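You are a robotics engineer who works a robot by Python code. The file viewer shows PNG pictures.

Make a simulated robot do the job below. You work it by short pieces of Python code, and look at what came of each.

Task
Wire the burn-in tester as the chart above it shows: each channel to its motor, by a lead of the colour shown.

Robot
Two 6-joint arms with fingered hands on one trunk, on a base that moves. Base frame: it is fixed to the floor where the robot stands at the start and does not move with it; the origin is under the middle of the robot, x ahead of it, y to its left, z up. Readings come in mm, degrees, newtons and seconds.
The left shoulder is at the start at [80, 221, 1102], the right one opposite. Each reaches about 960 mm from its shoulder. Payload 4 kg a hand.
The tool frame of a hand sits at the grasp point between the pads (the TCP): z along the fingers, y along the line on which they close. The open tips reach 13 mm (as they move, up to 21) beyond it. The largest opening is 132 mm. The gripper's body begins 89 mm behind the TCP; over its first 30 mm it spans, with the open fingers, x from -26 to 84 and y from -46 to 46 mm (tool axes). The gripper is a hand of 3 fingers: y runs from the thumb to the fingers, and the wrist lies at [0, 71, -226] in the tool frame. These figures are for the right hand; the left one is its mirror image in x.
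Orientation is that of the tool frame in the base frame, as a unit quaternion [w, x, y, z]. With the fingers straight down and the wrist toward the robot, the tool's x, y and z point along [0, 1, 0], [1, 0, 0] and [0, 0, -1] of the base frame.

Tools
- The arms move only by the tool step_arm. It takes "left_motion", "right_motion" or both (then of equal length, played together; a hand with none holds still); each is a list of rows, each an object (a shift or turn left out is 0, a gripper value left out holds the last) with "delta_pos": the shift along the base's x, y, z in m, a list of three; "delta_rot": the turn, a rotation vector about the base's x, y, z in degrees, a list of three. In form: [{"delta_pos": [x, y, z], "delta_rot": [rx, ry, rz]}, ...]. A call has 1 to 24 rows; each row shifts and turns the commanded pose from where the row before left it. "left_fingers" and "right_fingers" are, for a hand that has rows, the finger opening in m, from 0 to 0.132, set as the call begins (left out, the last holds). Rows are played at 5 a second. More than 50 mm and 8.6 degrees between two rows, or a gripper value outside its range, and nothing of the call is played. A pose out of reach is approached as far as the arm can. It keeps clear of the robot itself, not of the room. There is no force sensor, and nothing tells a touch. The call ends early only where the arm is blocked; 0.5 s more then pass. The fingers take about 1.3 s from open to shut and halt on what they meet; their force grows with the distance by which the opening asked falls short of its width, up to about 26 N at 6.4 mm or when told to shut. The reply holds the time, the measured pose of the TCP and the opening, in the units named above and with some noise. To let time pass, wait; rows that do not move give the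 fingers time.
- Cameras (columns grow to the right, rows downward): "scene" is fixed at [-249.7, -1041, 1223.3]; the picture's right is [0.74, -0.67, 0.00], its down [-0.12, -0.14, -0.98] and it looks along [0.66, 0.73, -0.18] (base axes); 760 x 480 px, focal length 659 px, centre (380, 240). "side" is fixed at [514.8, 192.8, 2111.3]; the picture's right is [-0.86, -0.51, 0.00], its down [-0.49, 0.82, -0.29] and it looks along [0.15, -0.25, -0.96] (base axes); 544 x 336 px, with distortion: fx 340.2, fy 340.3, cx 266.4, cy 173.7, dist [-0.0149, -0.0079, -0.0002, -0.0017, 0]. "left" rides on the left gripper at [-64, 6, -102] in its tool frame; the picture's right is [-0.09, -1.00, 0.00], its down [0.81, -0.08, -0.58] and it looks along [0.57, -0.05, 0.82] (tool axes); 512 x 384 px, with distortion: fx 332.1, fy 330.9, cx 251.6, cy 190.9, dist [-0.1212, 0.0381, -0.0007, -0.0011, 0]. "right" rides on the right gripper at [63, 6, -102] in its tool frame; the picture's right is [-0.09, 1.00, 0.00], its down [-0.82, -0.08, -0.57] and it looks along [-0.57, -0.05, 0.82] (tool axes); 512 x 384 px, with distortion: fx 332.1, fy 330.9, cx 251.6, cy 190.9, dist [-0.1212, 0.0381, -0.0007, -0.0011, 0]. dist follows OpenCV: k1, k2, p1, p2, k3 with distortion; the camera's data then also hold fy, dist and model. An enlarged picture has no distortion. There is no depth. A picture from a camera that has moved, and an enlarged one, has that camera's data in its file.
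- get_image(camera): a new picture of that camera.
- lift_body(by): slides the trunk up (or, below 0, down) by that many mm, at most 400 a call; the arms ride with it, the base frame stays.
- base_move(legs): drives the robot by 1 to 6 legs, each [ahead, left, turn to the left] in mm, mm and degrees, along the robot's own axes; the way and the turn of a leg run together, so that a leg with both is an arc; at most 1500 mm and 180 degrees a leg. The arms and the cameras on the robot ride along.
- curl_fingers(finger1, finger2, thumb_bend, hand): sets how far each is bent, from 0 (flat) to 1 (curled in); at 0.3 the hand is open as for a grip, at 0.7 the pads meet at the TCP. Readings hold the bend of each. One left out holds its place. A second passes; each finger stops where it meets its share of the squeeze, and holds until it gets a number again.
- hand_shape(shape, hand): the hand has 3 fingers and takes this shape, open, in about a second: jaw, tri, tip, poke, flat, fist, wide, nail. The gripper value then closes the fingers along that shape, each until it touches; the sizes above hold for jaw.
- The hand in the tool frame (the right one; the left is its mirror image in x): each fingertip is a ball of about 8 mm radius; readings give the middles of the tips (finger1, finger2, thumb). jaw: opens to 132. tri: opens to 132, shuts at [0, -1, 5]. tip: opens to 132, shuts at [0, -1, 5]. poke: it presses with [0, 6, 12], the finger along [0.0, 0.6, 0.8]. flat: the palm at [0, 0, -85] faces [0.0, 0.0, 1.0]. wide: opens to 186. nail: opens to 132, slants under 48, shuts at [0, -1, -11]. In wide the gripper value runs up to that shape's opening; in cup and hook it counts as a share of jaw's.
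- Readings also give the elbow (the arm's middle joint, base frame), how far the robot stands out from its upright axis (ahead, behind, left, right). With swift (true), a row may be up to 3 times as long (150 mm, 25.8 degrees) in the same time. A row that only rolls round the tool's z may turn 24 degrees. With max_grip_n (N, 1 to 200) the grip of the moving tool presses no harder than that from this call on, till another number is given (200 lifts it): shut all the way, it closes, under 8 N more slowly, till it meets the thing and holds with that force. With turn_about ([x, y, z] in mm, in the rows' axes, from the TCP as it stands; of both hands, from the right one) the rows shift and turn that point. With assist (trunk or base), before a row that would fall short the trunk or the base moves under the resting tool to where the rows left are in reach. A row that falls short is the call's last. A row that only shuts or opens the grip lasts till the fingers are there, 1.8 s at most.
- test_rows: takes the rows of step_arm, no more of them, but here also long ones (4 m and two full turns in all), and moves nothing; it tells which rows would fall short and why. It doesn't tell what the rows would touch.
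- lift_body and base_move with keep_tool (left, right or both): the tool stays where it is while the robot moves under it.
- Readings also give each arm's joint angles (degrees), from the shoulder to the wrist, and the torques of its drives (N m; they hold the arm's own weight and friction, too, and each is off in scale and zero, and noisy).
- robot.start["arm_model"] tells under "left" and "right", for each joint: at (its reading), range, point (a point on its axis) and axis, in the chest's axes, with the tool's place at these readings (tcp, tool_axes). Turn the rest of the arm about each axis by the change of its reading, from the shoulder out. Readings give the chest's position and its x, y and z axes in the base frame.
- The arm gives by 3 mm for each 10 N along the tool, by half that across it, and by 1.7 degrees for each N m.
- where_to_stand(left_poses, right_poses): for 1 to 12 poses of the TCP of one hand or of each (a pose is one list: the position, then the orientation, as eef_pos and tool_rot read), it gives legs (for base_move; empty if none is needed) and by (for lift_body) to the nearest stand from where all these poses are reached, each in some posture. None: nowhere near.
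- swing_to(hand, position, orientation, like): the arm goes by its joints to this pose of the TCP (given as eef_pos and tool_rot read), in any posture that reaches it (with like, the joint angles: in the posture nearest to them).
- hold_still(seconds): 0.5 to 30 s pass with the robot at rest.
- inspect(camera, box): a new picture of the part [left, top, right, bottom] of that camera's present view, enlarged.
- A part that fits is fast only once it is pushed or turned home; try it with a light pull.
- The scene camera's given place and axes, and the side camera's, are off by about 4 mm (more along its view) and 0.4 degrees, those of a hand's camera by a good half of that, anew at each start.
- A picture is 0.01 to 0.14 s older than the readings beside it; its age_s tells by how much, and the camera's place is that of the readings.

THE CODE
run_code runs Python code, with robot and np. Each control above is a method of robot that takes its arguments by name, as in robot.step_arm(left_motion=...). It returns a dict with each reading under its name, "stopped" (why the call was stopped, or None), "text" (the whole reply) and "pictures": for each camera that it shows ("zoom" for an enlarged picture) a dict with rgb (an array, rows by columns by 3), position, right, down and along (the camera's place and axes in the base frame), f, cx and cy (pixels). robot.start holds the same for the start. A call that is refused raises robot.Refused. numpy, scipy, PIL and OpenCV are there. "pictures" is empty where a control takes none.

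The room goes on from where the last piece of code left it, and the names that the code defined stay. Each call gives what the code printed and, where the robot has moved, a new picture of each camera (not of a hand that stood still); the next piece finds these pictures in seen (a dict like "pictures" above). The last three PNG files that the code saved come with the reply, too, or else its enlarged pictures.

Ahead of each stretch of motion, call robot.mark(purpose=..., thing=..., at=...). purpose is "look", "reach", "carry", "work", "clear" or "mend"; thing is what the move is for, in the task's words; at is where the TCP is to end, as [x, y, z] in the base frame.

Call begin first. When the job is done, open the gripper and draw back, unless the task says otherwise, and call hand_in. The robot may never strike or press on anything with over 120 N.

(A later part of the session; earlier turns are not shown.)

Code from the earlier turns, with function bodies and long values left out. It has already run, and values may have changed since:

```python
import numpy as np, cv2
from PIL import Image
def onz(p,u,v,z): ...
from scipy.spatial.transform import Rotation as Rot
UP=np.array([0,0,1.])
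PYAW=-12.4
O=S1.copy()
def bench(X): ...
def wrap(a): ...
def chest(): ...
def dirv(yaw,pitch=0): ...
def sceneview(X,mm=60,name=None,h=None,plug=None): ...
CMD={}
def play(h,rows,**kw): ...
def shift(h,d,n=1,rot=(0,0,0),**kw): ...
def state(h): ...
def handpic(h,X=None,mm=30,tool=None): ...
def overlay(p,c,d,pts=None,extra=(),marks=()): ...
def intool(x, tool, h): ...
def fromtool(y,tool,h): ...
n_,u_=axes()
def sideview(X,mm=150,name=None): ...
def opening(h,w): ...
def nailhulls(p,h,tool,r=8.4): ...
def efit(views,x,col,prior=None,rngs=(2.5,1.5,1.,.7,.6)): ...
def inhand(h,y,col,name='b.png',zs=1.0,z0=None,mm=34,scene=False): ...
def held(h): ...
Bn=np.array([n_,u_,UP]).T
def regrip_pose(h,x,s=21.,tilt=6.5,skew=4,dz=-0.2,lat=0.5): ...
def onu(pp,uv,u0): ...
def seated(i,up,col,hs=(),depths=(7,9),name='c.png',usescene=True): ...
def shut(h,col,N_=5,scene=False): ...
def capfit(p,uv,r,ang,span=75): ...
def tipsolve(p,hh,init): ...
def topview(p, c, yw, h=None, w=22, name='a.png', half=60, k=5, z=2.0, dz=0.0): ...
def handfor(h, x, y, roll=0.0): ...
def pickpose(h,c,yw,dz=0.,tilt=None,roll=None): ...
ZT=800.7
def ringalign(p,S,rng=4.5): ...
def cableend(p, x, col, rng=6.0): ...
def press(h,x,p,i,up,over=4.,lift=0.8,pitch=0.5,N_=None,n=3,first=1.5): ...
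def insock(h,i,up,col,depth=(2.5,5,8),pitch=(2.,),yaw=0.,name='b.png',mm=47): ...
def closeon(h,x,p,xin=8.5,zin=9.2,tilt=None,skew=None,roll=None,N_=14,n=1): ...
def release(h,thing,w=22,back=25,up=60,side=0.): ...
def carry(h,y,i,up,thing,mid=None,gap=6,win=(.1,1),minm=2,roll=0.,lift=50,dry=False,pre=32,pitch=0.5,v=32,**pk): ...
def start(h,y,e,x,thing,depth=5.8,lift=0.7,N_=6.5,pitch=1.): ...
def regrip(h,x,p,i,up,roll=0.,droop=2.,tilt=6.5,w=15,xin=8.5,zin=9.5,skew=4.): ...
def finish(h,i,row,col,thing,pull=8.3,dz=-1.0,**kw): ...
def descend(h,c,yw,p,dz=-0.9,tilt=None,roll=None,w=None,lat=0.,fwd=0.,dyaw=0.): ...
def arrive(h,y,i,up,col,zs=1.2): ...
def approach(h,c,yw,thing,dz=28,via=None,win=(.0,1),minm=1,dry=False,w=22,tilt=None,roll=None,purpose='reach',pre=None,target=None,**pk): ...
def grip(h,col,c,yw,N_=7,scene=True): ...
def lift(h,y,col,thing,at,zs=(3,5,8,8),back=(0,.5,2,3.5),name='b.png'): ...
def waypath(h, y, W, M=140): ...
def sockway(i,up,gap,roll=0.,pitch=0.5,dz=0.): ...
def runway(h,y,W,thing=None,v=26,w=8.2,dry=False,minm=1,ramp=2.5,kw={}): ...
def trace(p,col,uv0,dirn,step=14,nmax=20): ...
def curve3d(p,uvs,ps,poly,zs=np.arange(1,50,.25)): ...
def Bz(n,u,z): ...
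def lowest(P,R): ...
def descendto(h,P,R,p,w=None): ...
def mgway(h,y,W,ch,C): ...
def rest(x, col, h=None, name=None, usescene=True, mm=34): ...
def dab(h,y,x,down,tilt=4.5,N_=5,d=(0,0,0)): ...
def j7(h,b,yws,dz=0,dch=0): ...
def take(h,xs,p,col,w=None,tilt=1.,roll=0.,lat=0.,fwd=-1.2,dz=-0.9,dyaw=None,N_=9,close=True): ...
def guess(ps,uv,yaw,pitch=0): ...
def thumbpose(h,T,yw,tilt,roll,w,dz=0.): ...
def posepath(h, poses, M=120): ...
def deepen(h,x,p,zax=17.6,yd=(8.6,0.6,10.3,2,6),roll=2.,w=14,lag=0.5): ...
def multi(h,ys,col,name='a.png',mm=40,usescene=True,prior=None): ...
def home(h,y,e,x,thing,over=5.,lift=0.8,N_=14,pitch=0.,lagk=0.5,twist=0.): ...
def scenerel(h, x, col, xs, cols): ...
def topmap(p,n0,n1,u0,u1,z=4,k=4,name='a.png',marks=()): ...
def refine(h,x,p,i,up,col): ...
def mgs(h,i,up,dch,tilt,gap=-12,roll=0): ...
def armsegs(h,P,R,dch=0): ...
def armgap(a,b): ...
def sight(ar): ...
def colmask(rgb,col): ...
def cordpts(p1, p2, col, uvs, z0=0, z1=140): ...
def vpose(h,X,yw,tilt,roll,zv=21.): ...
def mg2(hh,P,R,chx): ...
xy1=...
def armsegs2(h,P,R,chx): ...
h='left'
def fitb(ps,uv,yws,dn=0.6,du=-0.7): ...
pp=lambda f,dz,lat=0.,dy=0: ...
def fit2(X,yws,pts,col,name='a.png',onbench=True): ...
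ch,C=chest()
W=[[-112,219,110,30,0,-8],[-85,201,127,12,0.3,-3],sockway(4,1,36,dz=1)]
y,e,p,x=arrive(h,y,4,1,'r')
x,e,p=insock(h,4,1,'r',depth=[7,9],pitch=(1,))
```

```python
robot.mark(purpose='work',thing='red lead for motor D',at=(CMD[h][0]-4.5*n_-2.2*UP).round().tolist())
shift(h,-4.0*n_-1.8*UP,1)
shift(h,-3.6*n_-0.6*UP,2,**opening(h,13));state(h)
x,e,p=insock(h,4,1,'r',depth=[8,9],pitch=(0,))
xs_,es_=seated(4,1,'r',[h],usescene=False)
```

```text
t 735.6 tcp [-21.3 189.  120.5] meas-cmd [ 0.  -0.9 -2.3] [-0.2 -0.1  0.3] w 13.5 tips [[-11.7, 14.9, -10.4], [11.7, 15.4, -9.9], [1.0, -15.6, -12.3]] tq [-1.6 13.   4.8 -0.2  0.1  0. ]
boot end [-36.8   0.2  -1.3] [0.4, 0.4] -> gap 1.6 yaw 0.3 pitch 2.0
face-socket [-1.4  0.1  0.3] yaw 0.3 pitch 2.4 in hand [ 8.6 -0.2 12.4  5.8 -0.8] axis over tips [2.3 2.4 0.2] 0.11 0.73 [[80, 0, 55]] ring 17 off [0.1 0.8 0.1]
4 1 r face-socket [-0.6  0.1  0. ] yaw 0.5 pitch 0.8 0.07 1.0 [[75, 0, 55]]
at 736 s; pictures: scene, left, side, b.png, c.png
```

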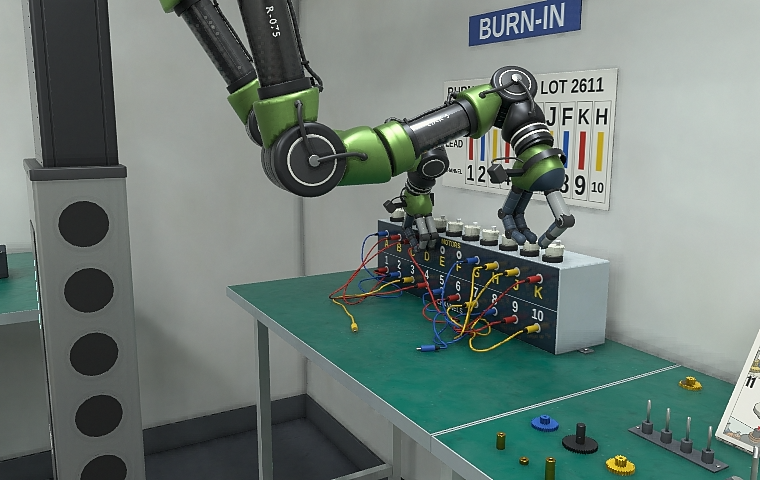

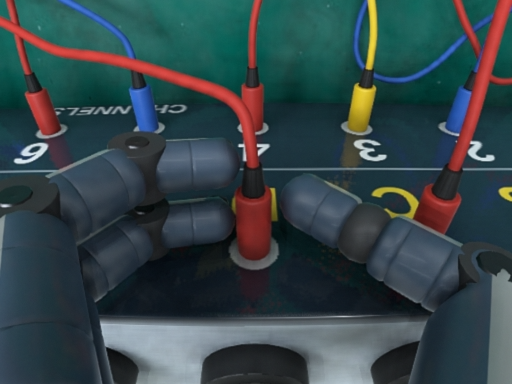

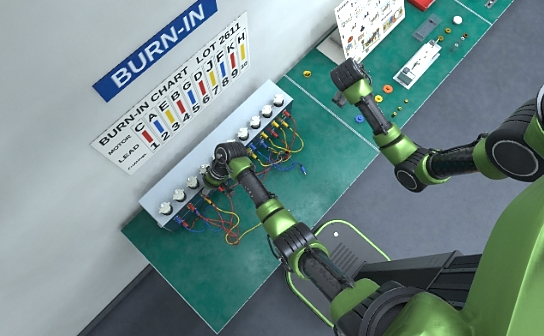

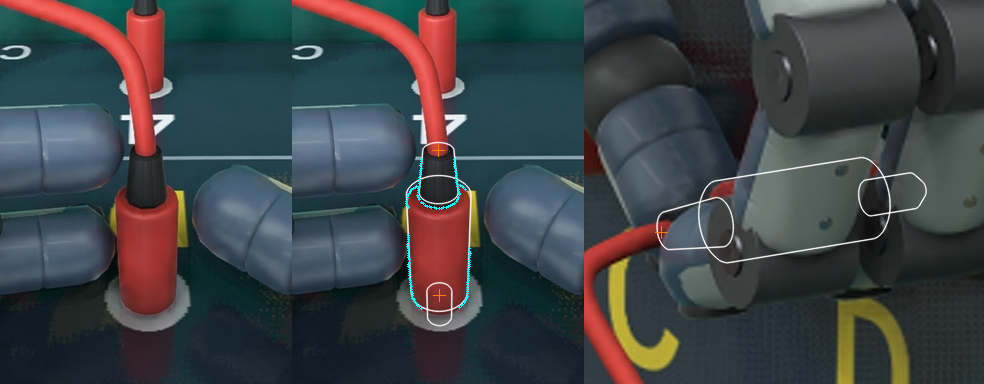

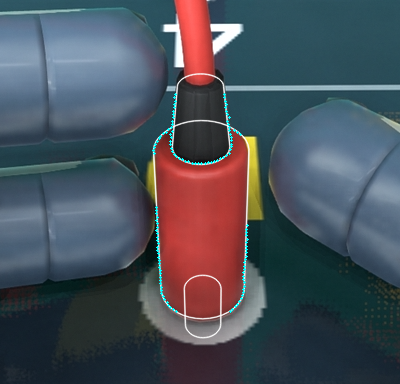

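```python
print(intool(xs_,p['tool'],h))
xx=xs_.copy();xx[4]=0.8
closeon(h,xx,p,xin=9.2,zin=10.6,N_=14)
x,e,p=insock(h,4,1,'r',depth=[8,9],pitch=(0,),name=None);xs_,es_=seated(4,1,'r',[h],usescene=False,name=None)
press(h,xs_,p,4,1,over=5.5,lift=0.6,pitch=0.5,first=0.8)
x,e,p=insock(h,4,1,'r',depth=[8,9],pitch=(0,))
xs_,es_=seated(4,1,'r',[h],usescene=False)
```

```text
[ 9.4 -0.1 12.5  6.  -2.5]
shift [0.1 0.5 1.9] [-0. -0. -0.]
t 737.0 tcp [-21.  191.1 123.2] meas-cmd [ 0.3  0.8 -1.5] [-0.2 -0.1  0.3] w 5.6 tips [[-12.2, 10.4, -11.3], [12.4, 10.8, -11.0], [-0.1, -10.8, -12.3]] tq [-1.  14.4  5.8 -0.4  0.1  0. ]
boot end [-37.9   0.    2. ] [1.2, 1.2] -> gap 2.7 yaw 0.1 pitch -3.0
face-socket [-4.5  0.   0.3] yaw 2.0 pitch -2.4 in hand [ 6.   0.4 11.8  7.6 -5.6] axis over tips [2.3 0.1 0.1] 0.08 0.77 [[33, 0, 19]] ring 15 off [0.4 0.5 0.4]
4 1 r face-socket [-0.2  0.1  0.1] yaw 1.1 pitch -2.8 0.07 0.99 [[53, 0, 32]]
t 738.1 tcp [-18.9 189.6 121.8] meas-cmd [-4.1 -0.2 -2.1] [0.2 0.1 0.3] w 5.5 tips [[-12.2, 10.4, -11.3], [12.0, 11.3, -9.6], [0.6, -10.5, -13.5]] tq [-0.1 18.9  7.7 -0.8  2.1  0.9]
boot end [-37.1  -0.8   1.3] [0.6, 0.6] -> gap 1.8 yaw -1.2 pitch -2.0
face-socket [-2.6 -0.2  0.2] yaw 0.1 pitch -1.5 in hand [ 6.4  0.1 12.5  6.9 -7.8] axis over tips [ 3.8  2.1 -0.2] 0.11 0.74 [[35, 0, 18]] ring 15 off [-0.  -0.5 -0.1]
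4 1 r face-socket [-0.5 -0.1  0.1] yaw -0.2 pitch -2.2 0.05 1.0 [[36, 0, 28]]
at 738 s; pictures: scene, left, side, b.png, c.png
```

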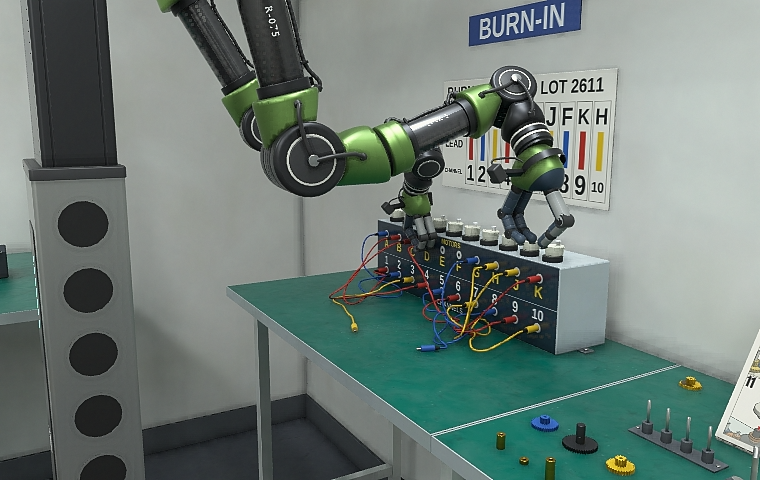

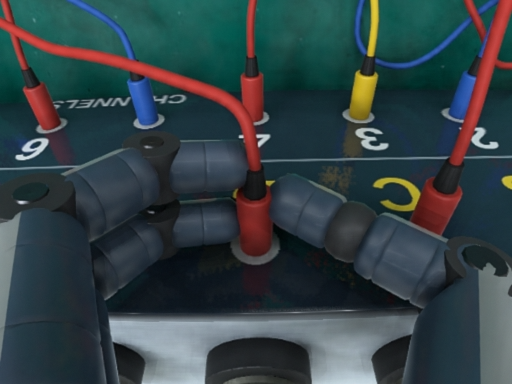

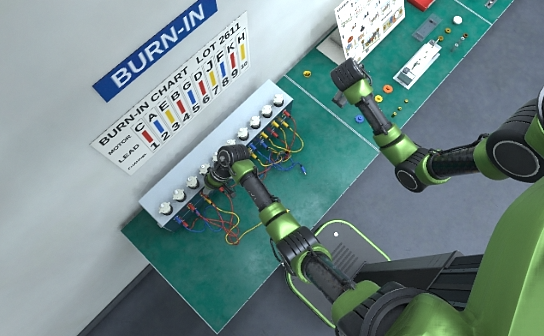

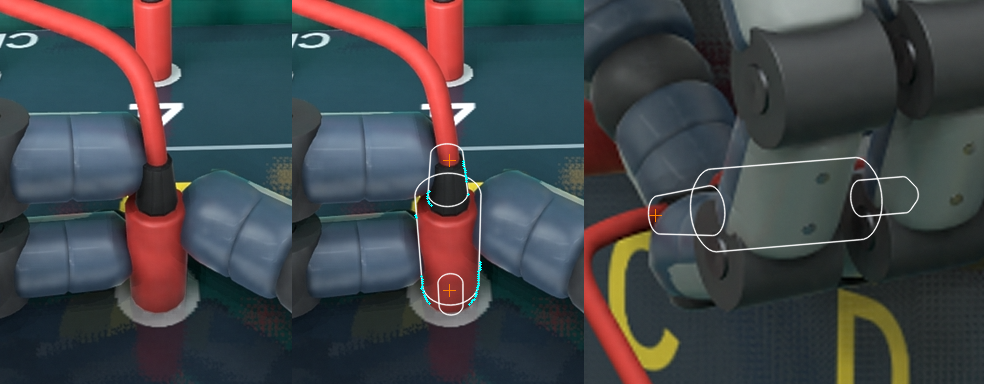

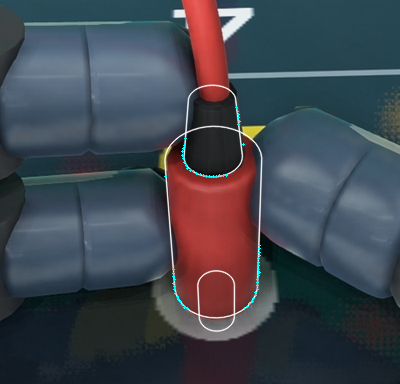

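```python
shift(h,0.8*n_-2.4*UP,2);state(h)
x,e,p=insock(h,4,1,'r',depth=[8,9],pitch=(0,))
xs_,es_=seated(4,1,'r',[h],usescene=False)
```

```text
t 738.8 tcp [-18.4 190.3 119.8] meas-cmd [-4.3  0.5 -1.7] [0.1 0.1 0.2] w 5.7 tips [[-12.2, 10.4, -11.3], [11.4, 11.2, -11.1], [0.6, -10.5, -13.5]] tq [-0.3 19.8  7.2 -0.8  2.7  1.2]
boot end [-37.1  -0.3   0.1] [0.3, 0.3] -> gap 1.8 yaw -0.4 pitch -0.1
face-socket [-1.6 -0.1  0.3] yaw -0.4 pitch 0.3 in hand [ 8.4  0.5 11.8  6.4 -6.1] axis over tips [ 2.7  0.4 -0.9] 0.2 0.54 [[42, 0, 27]] ring 15 off [0.4 0.8 0.5]
4 1 r face-socket [-0.3 -0.1  0.2] yaw 0.3 pitch 0.2 0.07 0.97 [[40, 0, 29]]
at 739 s; pictures: scene, side, b.png, c.png
```

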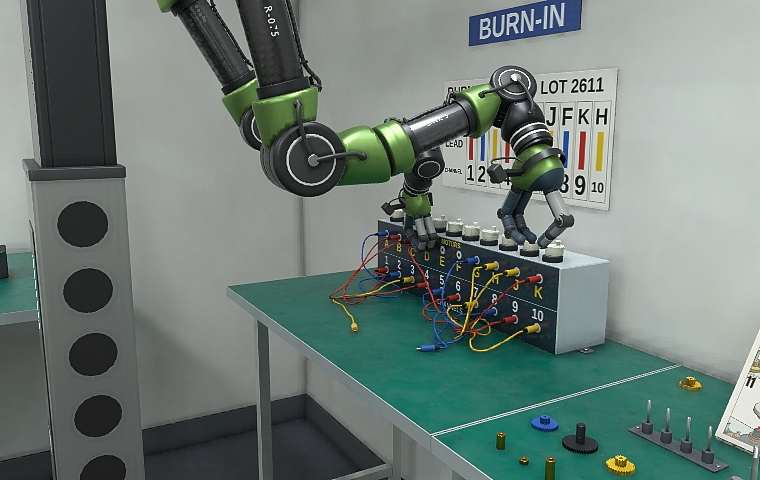

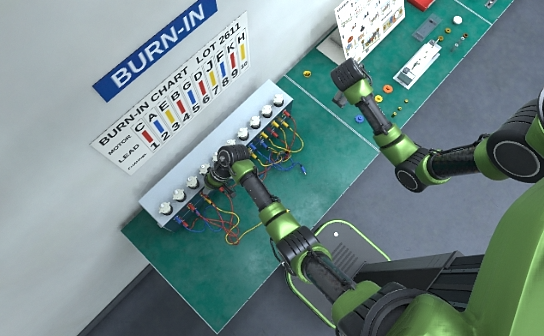

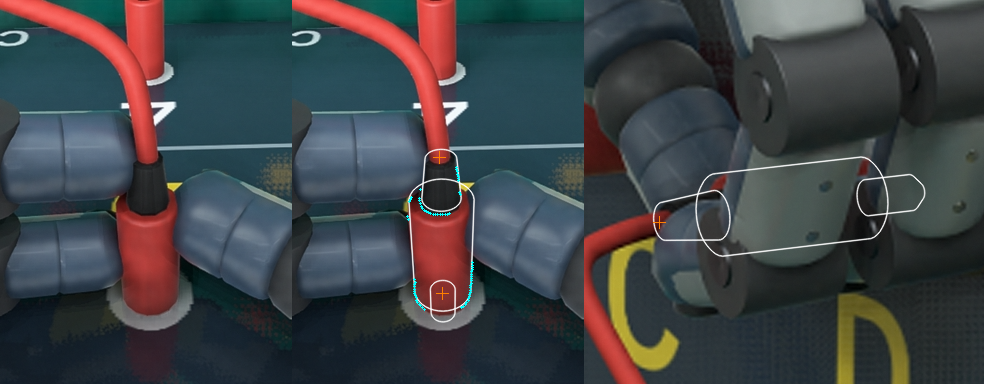

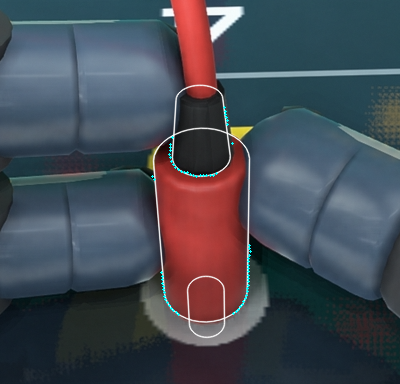

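```python
shift(h,-7.2*n_-0.3*UP,2);state(h)
xs_,es_=seated(4,1,'r',[h],usescene=False,name='b.png')
assert es_[0]>-0.7
release(h,'red lead for motor D',w=20,back=45,up=28)
xs_,es_=seated(4,1,'r',[h])
for i,c_ in ((4,'r'),(3,'r'),(7,'b')): 
    try: seated(i,1,c_,[],name=None)
    except Exception as ex: print(i,ex)
pw=sceneview(Bz(-130,340,50),220,'a.png')
```

```text
t 739.6 tcp [-18.7 190.  120.9] meas-cmd [ 2.5  0.1 -0.3] [-0.2 -0.1  0.3] w 5.7 tips [[-12.2, 10.4, -11.3], [11.4, 11.2, -11.1], [0.6, -10.5, -13.5]] tq [-1.8 14.6  6.5 -0.4  0.6  0.3]
4 1 r face-socket [-0.5 -0.1  0.2] yaw 0.5 pitch -0.6 0.07 1.0 [[40, 0, 28]]
t 741.9 tcp [-63.2 188.9 149.3] meas-cmd [ 2.  -0.9  0.1] [-0.2 -0.1  0.3] w 21.1 tips [[-11.9, 18.2, -10.9], [11.9, 17.7, -10.9], [0.1, -19.9, -11.9]] tq [-0.9 11.1  5.2 -0.3  0.2  0.1]
4 1 r face-socket [ 0.4 -0.   0.1] yaw 1.7 pitch 0.5 0.08 0.97 [[77, 0, 38], [113, 0, 43]]
4 1 r face-socket [ 0.5 -0.1  0.1] yaw 2.0 pitch 0.4 0.06 0.96 [[114, 0, 43]]
3 1 r face-socket [ 0.6 -0.1  0.1] yaw 0.5 pitch 0.5 0.06 1.0 [[62, 0, 27]]
7 1 b face-socket [ 0.2 -0.2  0.3] yaw 0.3 pitch 0.1 0.08 0.88 [[120, 0, 40]]
at 742 s; pictures: scene, left, side, b.png, c.png, a.png
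```

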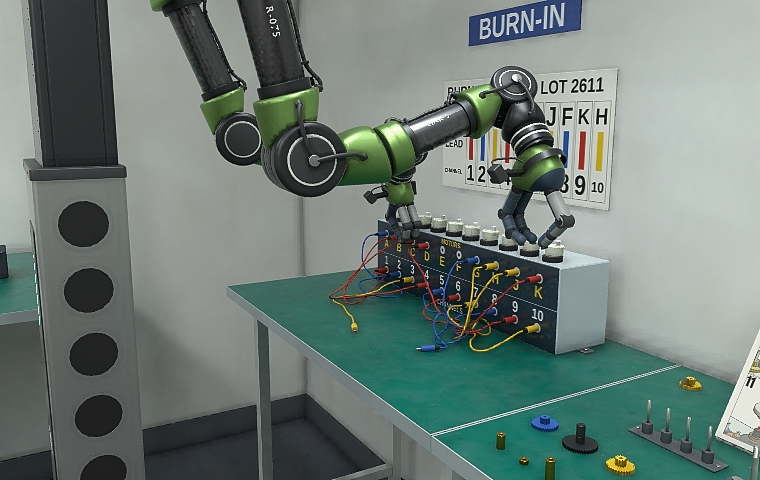

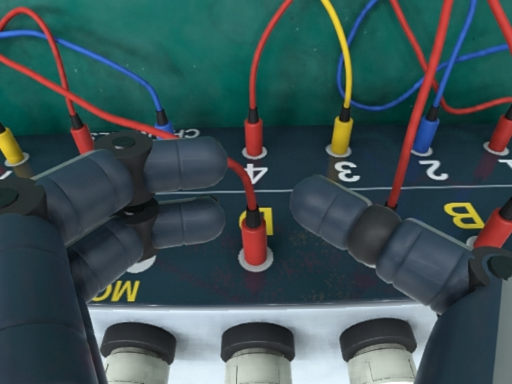

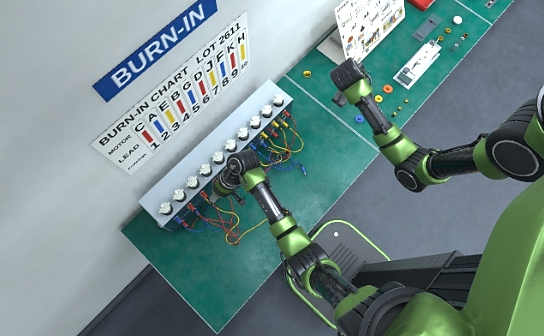

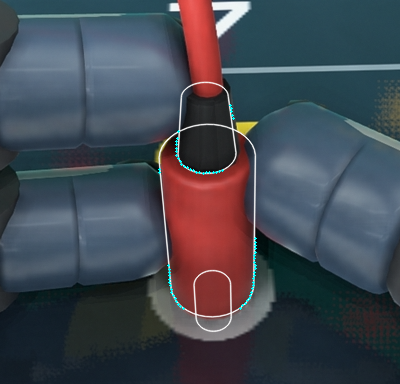

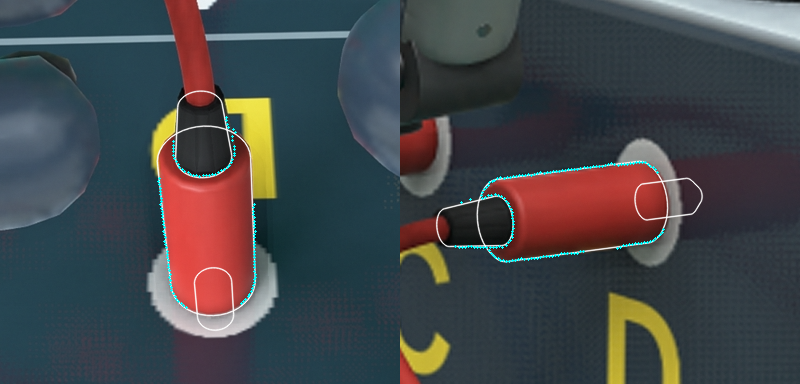

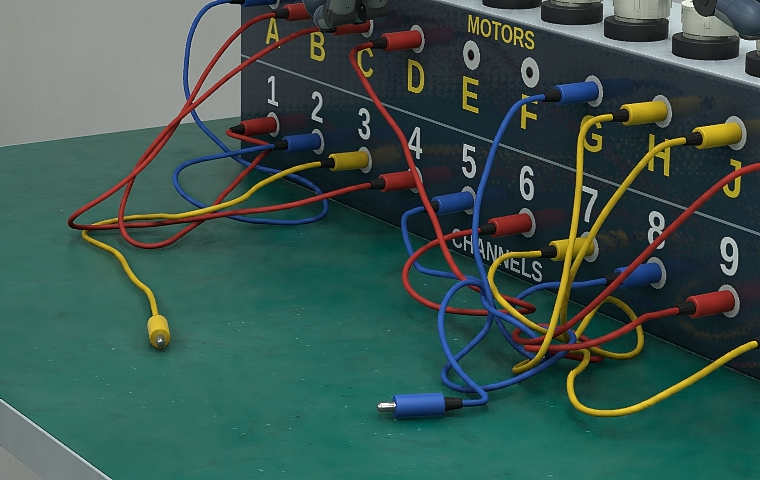

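```python
pa=sceneview(Bz(-150,150,30),170,'a.png')
pt=sideview(Bz(-170,490,5),135);topmap(pt,-290,-40,370,620,z=4,k=2.6,name='b.png')
pt2=sideview(Bz(-190,150,5),200);topmap(pt2,-370,-10,-40,340,z=4,k=1.8,name='c.png')
xb5,_=rest(np.r_[Bz(-185,478,6),PYAW+150,0],'b') if False else (None,None)
pw=sceneview(Bz(-130,340,50),220);g=onz(pw,420,405,ZT+6);print(bench(g))
xb5,_=rest(np.r_[g,PYAW+150,0],'b');xy1,_=rest(xy1,'y')
```

```text
[-188.4  479.7    8.7]
[-189.5  479.9    6.1] yaw 161.0 pitch 0.8 0.07 0.96 [[153, 47, 28]] [0.37, 0.31, 0.16, 1.27, 0.49]
[-249.8  303.8    6.1] yaw -114.6 pitch 0.5 0.03 0.99 [[110, 48, 0]] [0.3, 0.37, 0.13, 0.18, 0.25]
at 742 s; pictures: a.png, b.png, c.png
```

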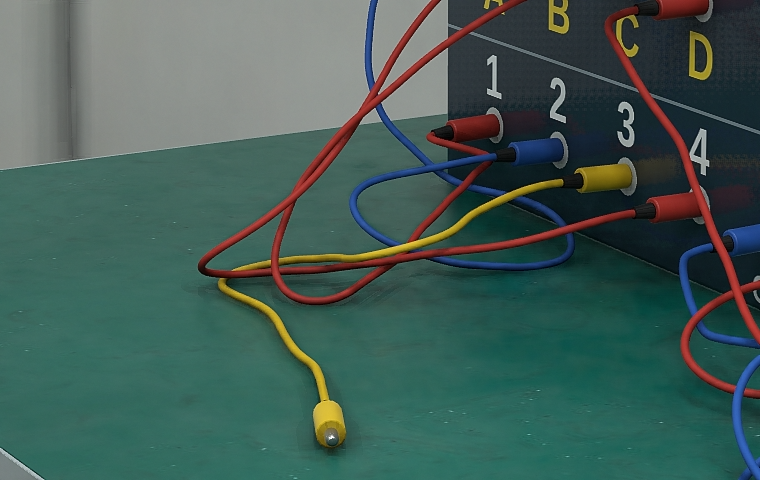

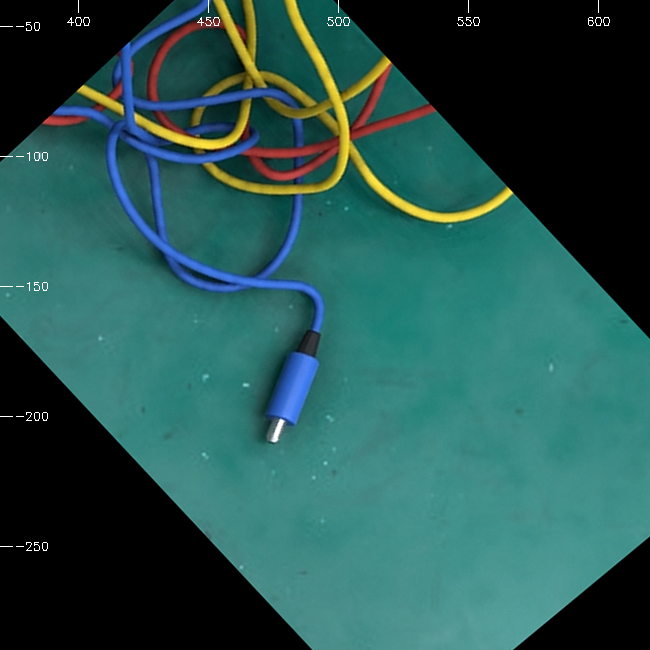

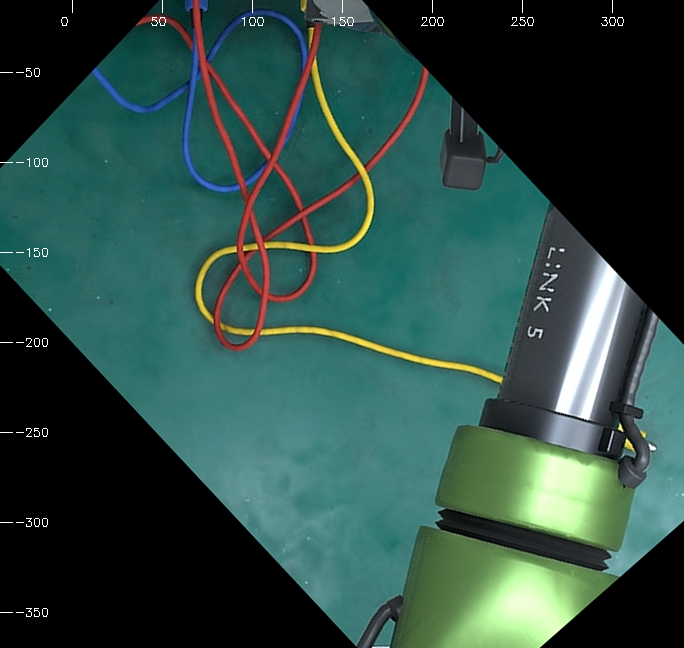

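```python
via=[Bz(-150,215,160),Bz(-225,360,140),Bz(-190,475,90)]
approach(h,xb5[:3]+1.5*n_-1*u_,xb5[3]-2,'blue lead for motor F',dz=26,via=via,tilt=1,roll=1,win=(0.06,.93),w=20)
xb,p=rest(xb5,'b',h,'a.png',usescene=False)
```

```text
margins [ 70.9  54.2  42.1 121.4  22.9  85.4] |J6|min 65.0 elbow z 1165.0 hand low 60 panel 46 q end [-34.6  24.   44.1  42.6 -65.4  86.6]
t 748.3 tcp [-182.6  482.1   22.2] meas-cmd [-1.6  0.9 -1.6] [-0.1  0.  -0. ] w 21.1 tips [[-11.9, 18.2, -10.9], [11.9, 17.7, -10.9], [0.1, -19.9, -11.9]] tq [-1.8 13.1  4.2  0.4  0.2 -0.1]
[-187.   479.1    6.1] yaw 159.1 pitch -0.6 0.05 0.98 [[141, 24, 58]] [0.11, 0.07, 0.18, 0.17, 0.55]
at 748 s; pictures: scene, left, side, a.png
```

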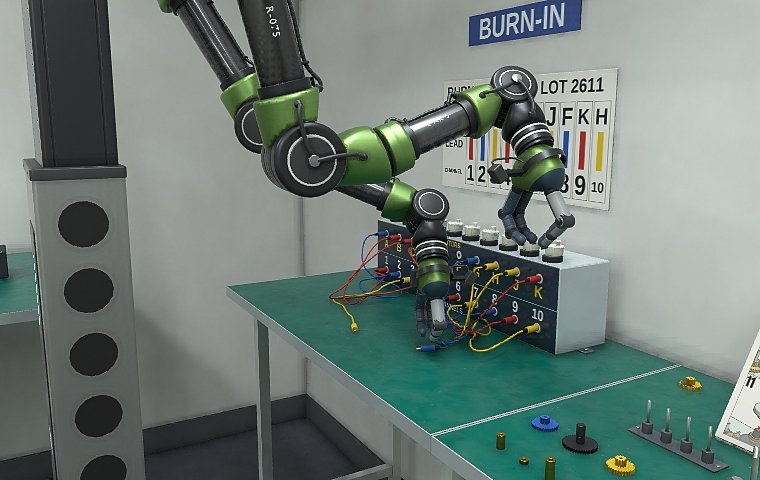

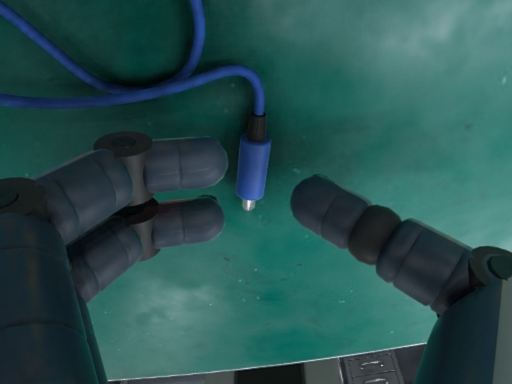

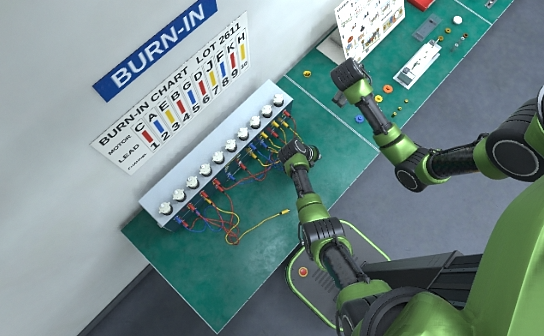

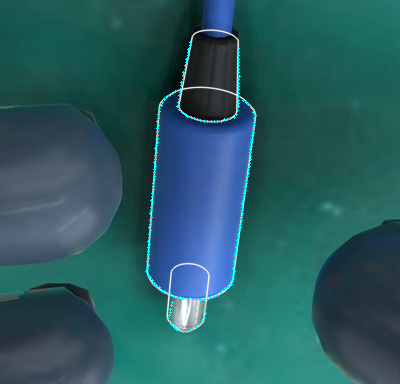

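```python
y,x,p=take(h,xb,p,'b',w=21,tilt=1,roll=1,lat=0.,dz=-1.2,fwd=-0.6,N_=7)
xy1,_=rest(xy1,'y')
cy=bench(xy1[:3]);print(cy)
```

```text
margins [ 72.4  90.5  23.6 117.5  50.3  86.7] |J6|min 59.0 elbow z 1216.0 hand low 33 panel 93 q end [-34.3  31.4  25.6  46.5 -58.8  76.1]
t 749.6 tcp [-179.5  483.5   -2.2] meas-cmd [0.1 1.7 1.2] [0. 0. 0.] w 21.2 tips [[-11.9, 18.2, -10.9], [11.9, 17.7, -10.9], [-0.6, -19.1, -11.8]] tq [-0.2 12.9  3.5  0.3  0.2  0. ]
[-186.   479.5    6. ] yaw 157.6 pitch -0.4 0.09 0.94 [[114, 19, 56]] [0.14, 0.09, 0.17, 0.21, 0.49]
before [ 8.9 -1.5  8.1  0.4 -1.3]
t 750.8 tcp [-179.2  483.5   -2.6] meas-cmd [0.4 1.6 0.8] [ 0.1 -0.   0.2] w 5.5 tips [[-12.0, 9.7, -10.5], [11.8, 11.5, -10.8], [0.4, -10.8, -11.9]] tq [-1.6 11.9  3.3  0.3  0.2 -0. ]
in hand [10.1  1.   7.8  3.5 -0.9] {'med': 0.06, 'inl': 0.96, 'n': [[69, 19, 30]], 'sd': [0.46, 0.26, 0.58, 0.23, 0.64]} world [-188.   481.2    5.2] pitch 0.1
[-249.9  303.8    6.1] yaw -114.6 pitch 0.5 0.03 1.0 [[110, 48, 0]] [0.31, 0.37, 0.13, 0.18, 0.25]
[-249.9  303.8    8.8]
at 751 s; pictures: scene, left, side, c.png, a.png
```

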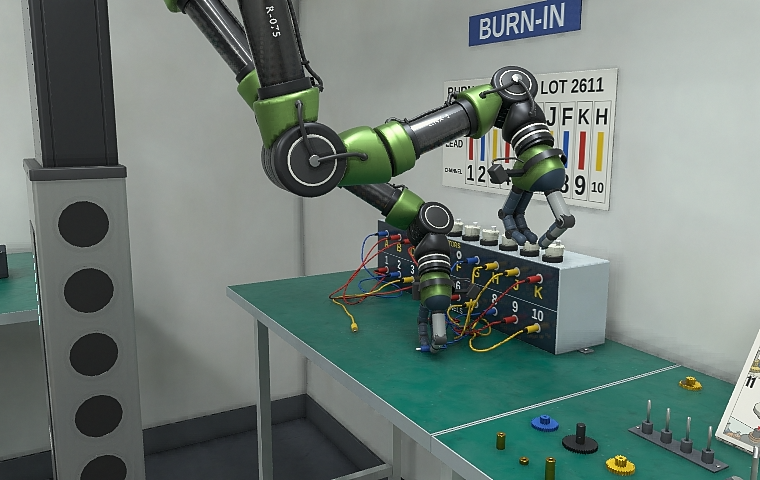

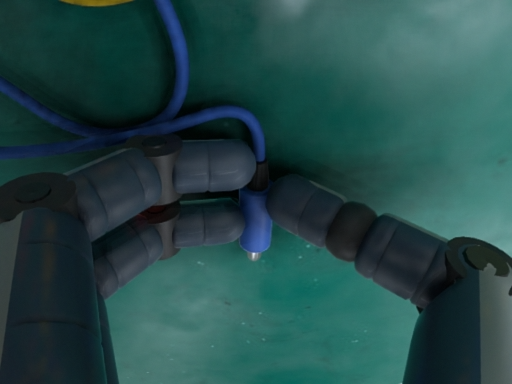

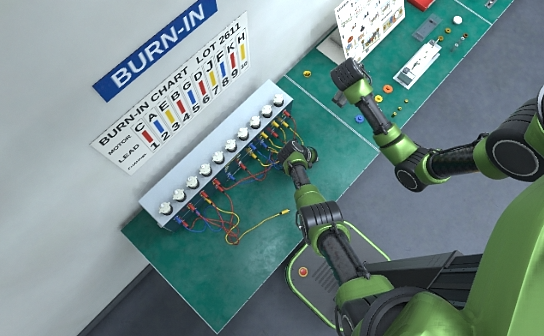

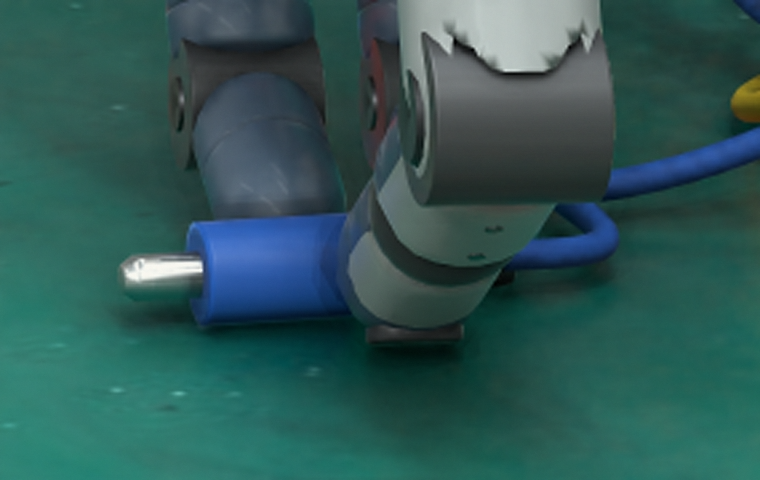

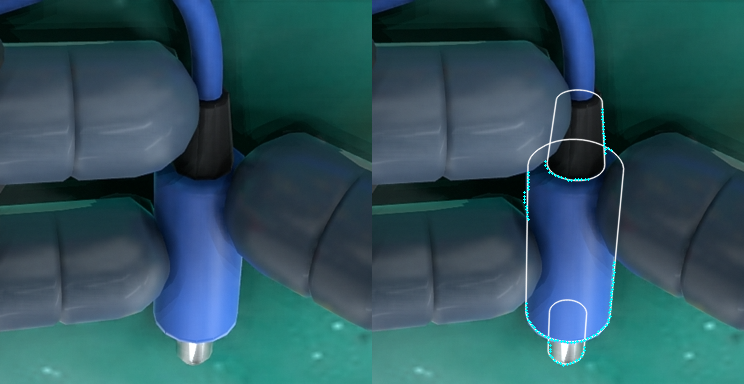

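```python
y=np.array([9.7,1.0,8.2,3.5,-0.9]);ch,C=chest()
W=[[-192,476,13,160,0,1],[-208,432,18,156,0,1],[-222,368,23,150,0,0],[-246,312,25,148,-1,0],[-270,291,24,150,-3,0.5],[-289,280.5,19,150,-6,0.5]]
print(mgway(h,y,W,ch,C))
runway(h,y,W,'blue lead for motor F',v=16,w=7)
y,x,p=inhand(h,y,'b',name=None,z0=7.6)
pw=sceneview(Bz(-150,370,30),180,'a.png');ps=sceneview(Bz(-268,292,10),55,'b.png')
```

```text
[(31, -63, 77), (42, -72, 77), (32, -82, 71), (25, -89, 66), (26, -88, 64), (28, -86, 61)]
margins [ 74.6  58.6  38.3 117.8  25.8  93.9] |J6|min 59.0 elbow z 1166.0 hand low 33 panel 93 q end [-13.4  -7.4  81.6  39.2 -86.8  61.3]
t 754.9 tcp [-279.3  284.4   12.4] meas-cmd [ 0.5 -1.   0.7] [-0.   0.2  0.1] w 5.0 tips [[-12.0, 9.7, -10.5], [11.8, 11.5, -10.8], [0.4, -10.8, -11.9]] tq [-0.4  3.4  4.6  0.4 -0.  -0. ]
held True
in hand [10.5  0.9  6.8  3.2  0.1] {'med': 0.06, 'inl': 0.96, 'n': [[67, 15, 31]], 'sd': [0.39, 0.31, 0.66, 0.25, 0.66]} world [-290.7  281.3   19.2] pitch -5.0
at 755 s; pictures: scene, left, side, a.png, b.png
```

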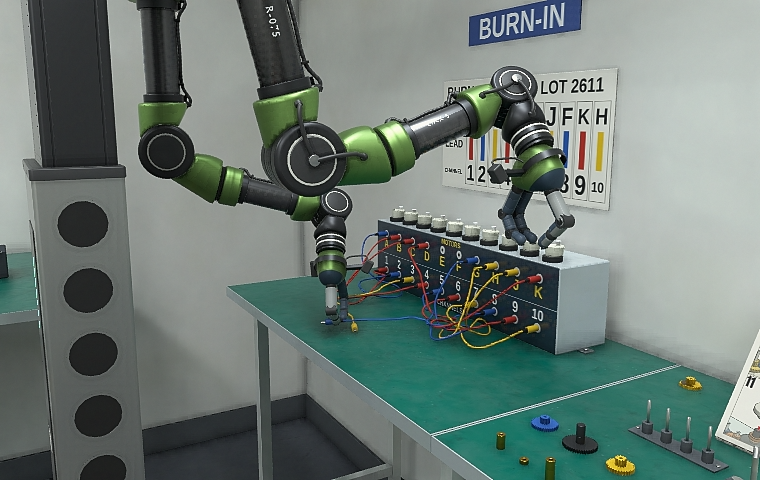

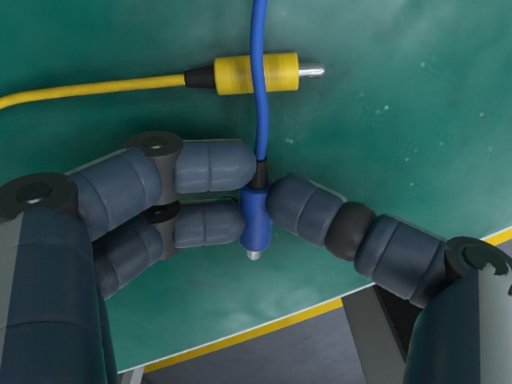

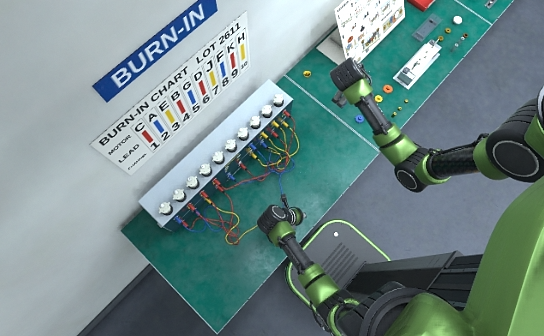

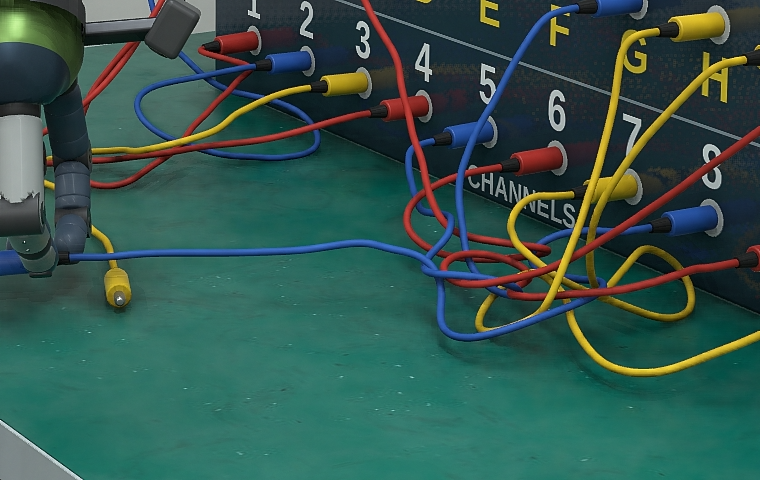

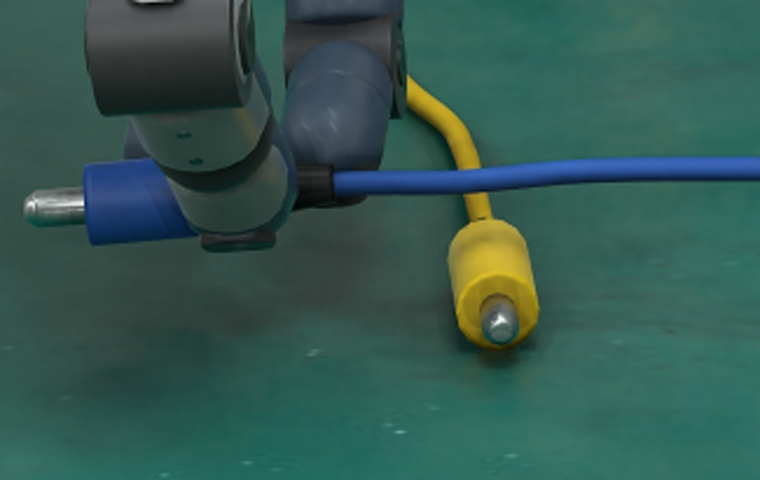

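```python
xy,_=rest(xy1,'y',h,None,usescene=False);d=dirv(PYAW+150);lf=np.cross(UP,d)
c=xy[:3]+36.5*d+0.5*lf;cb=bench(c);far=bench(c+39*d);print(cb,far)
y[2]=7.0
runway(h,y,[[far[0],far[1],20,150,-6,0.5]],'blue lead for motor F',v=12,w=7,ramp=1.5)
mid=bench(c+9*d)
runway(h,y,[[mid[0],mid[1],18,150,-7.5,0.5],[cb[0],cb[1],12,150,-9,0.5],[cb[0],cb[1],8.6,150,-9.3,0.5]],None,v=12,w=7,ramp=2)
y,x,p=inhand(h,y,'b',name=None,z0=7.0)
pw=sceneview(Bz(-170,350,20),160,'a.png');ps=sceneview(Bz(-263,295,8),50,'b.png')
print(bench(p['tool'][0])-UP*(ZT-O[2]),bench(CMD[h][0])-UP*(ZT-O[2]))
```

```text
[-249.7  303.2    7.2] yaw -115.3 pitch -5.6 0.07 0.94 [[128, 32, 48]] [0.06, 0.05, 0.16, 0.09, 0.64]
[-281.6  285.4    9.9] [-315.4  265.9    9.9]
margins [ 93.6  53.7  60.4 124.8  27.9 110.6] |J6|min 87.0 elbow z 1166.0 hand low 49 panel 207 q end [-11.7 -12.3  86.6  39.2 -87.1  59.7]
t 756.1 tcp [-303.9  271.2   15.5] meas-cmd [ 1.7 -0.1  1.3] [-0.2  0.2  0. ] w 5.0 tips [[-12.0, 9.7, -10.5], [11.8, 11.5, -10.8], [0.4, -10.8, -11.9]] tq [-0.3  2.1  4.6  0.5 -0.1  0. ]
held True
margins [ 93.6  54.4  61.1 123.2  28.1 111.8] |J6|min 82.0 elbow z 1166.0 hand low 40 panel 205 q end [-13.3  -7.7  80.2  40.8 -82.5  57.5]
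t 757.8 tcp [-270.9  290.8    5.1] meas-cmd [ 0.6 -0.2  1.7] [-0.1  0.2  0. ] w 5.0 tips [[-12.0, 9.7, -10.5], [11.8, 11.5, -10.8], [0.4, -10.8, -11.9]] tq [-0.5  3.8  4.6  0.6  0.  -0.1]
held True
in hand [10.5  1.1  6.9  3.8  0.5] {'med': 0.05, 'inl': 0.99, 'n': [[69, 14, 31]], 'sd': [0.31, 0.24, 0.61, 0.23, 0.63]} world [-281.7  285.5   11.1] pitch -9.0
[-271.5  290.9    6.1] [-271.5  290.9    3.4]
at 758 s; pictures: scene, left, side, a.png, b.png
```

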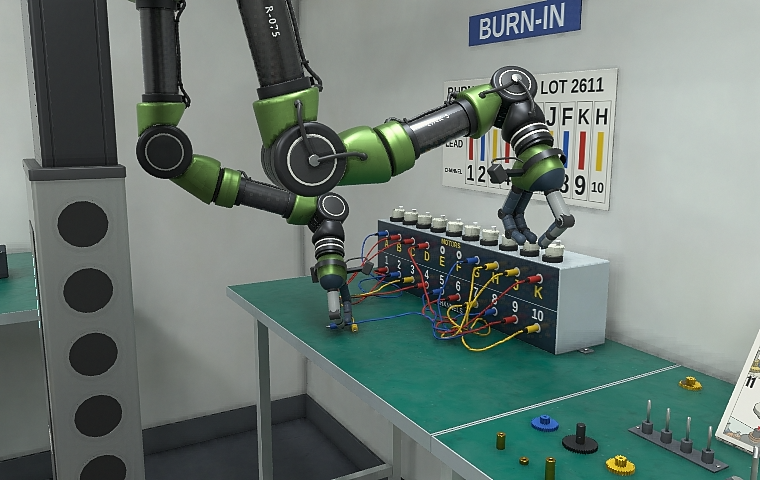

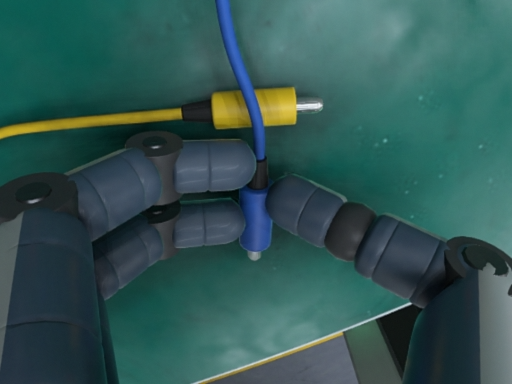

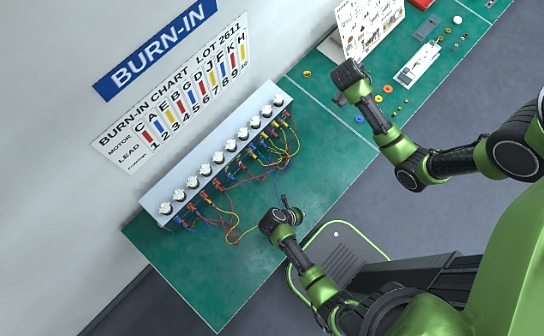

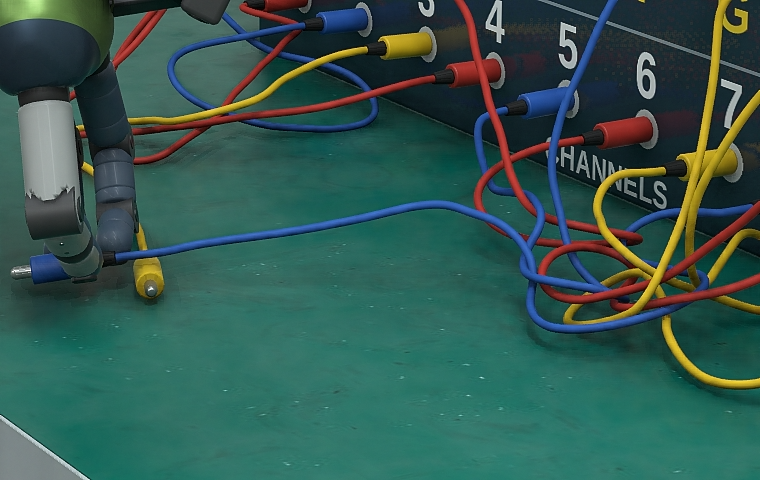

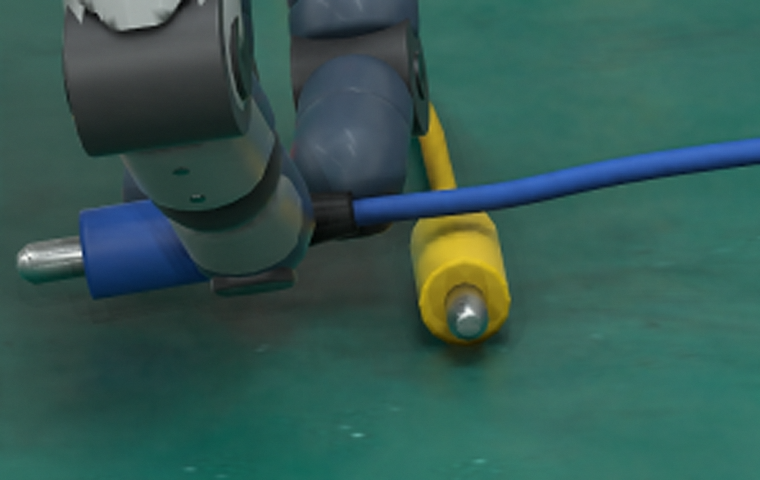

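```python
Pt,Rt=p['tool'];xt=np.r_[x[:2],ZT+8.1,x[3],-9.5]
P,R=handfor(h,xt,[8.8,0.6,10.2,3.5,-3.5],0.5);rot=Rot.from_matrix(R@Rt.T).as_rotvec(degrees=True)
shift(h,-2.6*UP,1)
robot.mark(purpose='reach',thing='blue lead for motor F',at=P.round().tolist())
d_=P-Pt;d_[2]=P[2]-0.9-CMD[h][0][2];print(d_@Bn,rot,P[2]-ZT)
play(h,[{'delta_pos':[0,0,0]}]+[{'delta_pos':list(d_/2000),'delta_rot':list(rot/2)}]*2,**opening(h,13));state(h)
y0,xb,p=fit2(xt[:3],(150,),(-6,-10),'b')
print(bench(p['tool'][0])-UP*(ZT-O[2]),bench(CMD[h][0])-UP*(ZT-O[2]))
```

```text
[-1.7 -0.6 -2.8] [2.6 2.4 0.3] -1.122287855782929
t 760.2 tcp [-273.6  289.7   -0.9] meas-cmd [-0.4 -0.6  1.1] [-0.1 -0.1  0.2] w 12.7 tips [[-12.4, 13.9, -10.5], [11.8, 14.2, -10.9], [0.0, -15.5, -12.8]] tq [-1.8  4.3  4.7  0.4 -0.   0. ]
[-274.9  290.4    9.4] yaw 138.5 pitch -18.0 [[103, 7, 30], [4, 10, 0]] 0.96 in hand [ -0.2   1.   10.9  -8.5 -12. ]
[-273.6  290.    -1.4] [-273.2  290.3   -2. ]
at 760 s; pictures: scene, left, side, a.png
```

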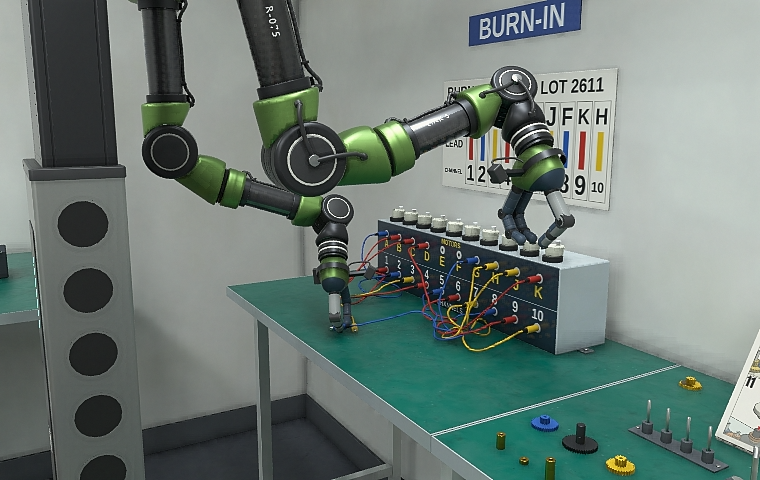

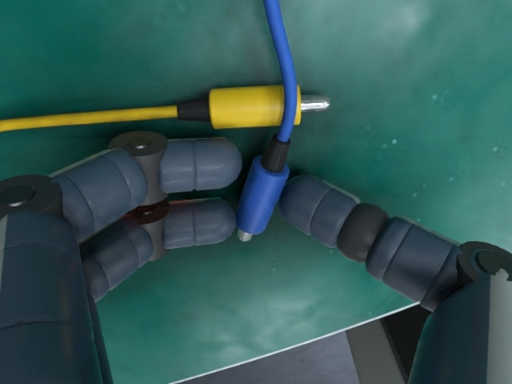

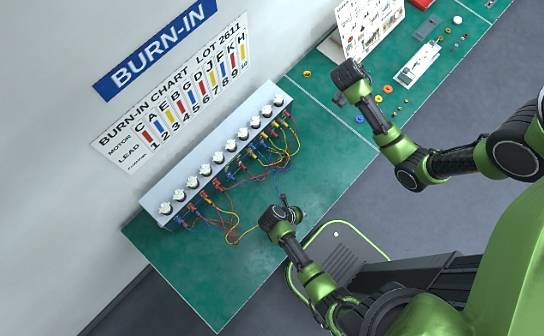

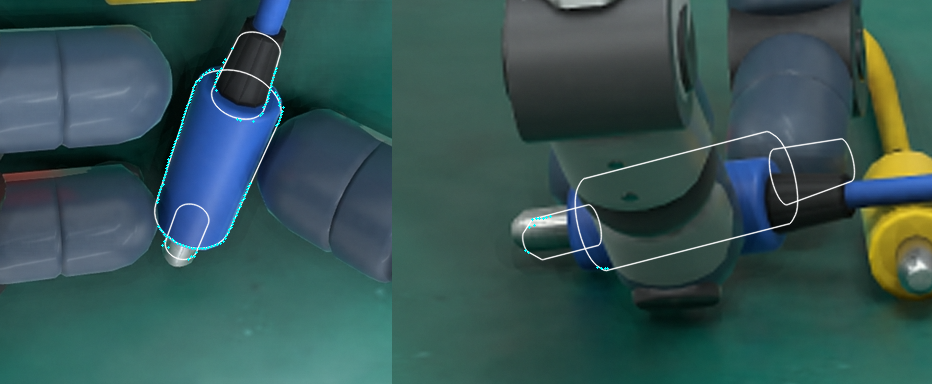

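```python
ps=sceneview(Bz(-268,294,8),42);ph=handpic(h,X=Bz(-272,292,8),mm=38)
best=None
for pt in (-6,-9,-12):
    x0=fromtool(np.array([0.5,1,9.8,-9,pt+6.]),ph['tool'],h)
    pr=lambda x:[(x[2]-ZT-(6*np.cos(np.radians(x[4]))+12.3*abs(np.sin(np.radians(x[4])))))/0.2,(x[4]+9.5)/0.5]
    xx,E,q=efit([(ph,nailhulls(ph,h,ph['tool'],8.0))],x0,'b',prior=pr,rngs=(2.5,1.5,1,.6));print(bench(xx[:3])-UP*(ZT-O[2]),wrap(xx[3]-PYAW),xx[4],q['inl'],q['n'],intool(xx,ph['tool'],h))
xb=xx;p=ph
xy,_=rest(xy,'y',h,None,usescene=False);print('y1 in tool',intool(xy,ph['tool'],h))
Image.fromarray(np.hstack([overlay(ph,xb[:3],dirv(xb[3],xb[4]),E[0])[:,60:-60],overlay(ps,xb[:3],dirv(xb[3],xb[4]))[48:432,60:700]])).save('a.png')
pw=sceneview(Bz(-170,350,20),160,'b.png')
```

```text
[-275.2  290.4    8.1] 136.98415514956218 -10.308954874072144 0.95 [[110, 18, 54]] [  0.1   1.2   9.6 -10.1  -4.3]
[-275.2  290.4    8.1] 136.97479634834775 -10.328432092366171 0.95 [[110, 18, 54]] [  0.1   1.2   9.6 -10.2  -4.3]
[-275.2  290.4    8.1] 136.9769719810996 -10.306902891677291 0.94 [[110, 18, 54]] [  0.1   1.2   9.6 -10.2  -4.3]
[-248.   302.1    6.7] yaw -115.3 pitch -3.5 0.06 0.93 [[129, 37, 52]] [0.07, 0.06, 0.2, 0.3, 0.91]
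y1 in tool [-28.7  -3.6   5.1  97.   -4.1]
at 760 s; pictures: a.png, b.png
```

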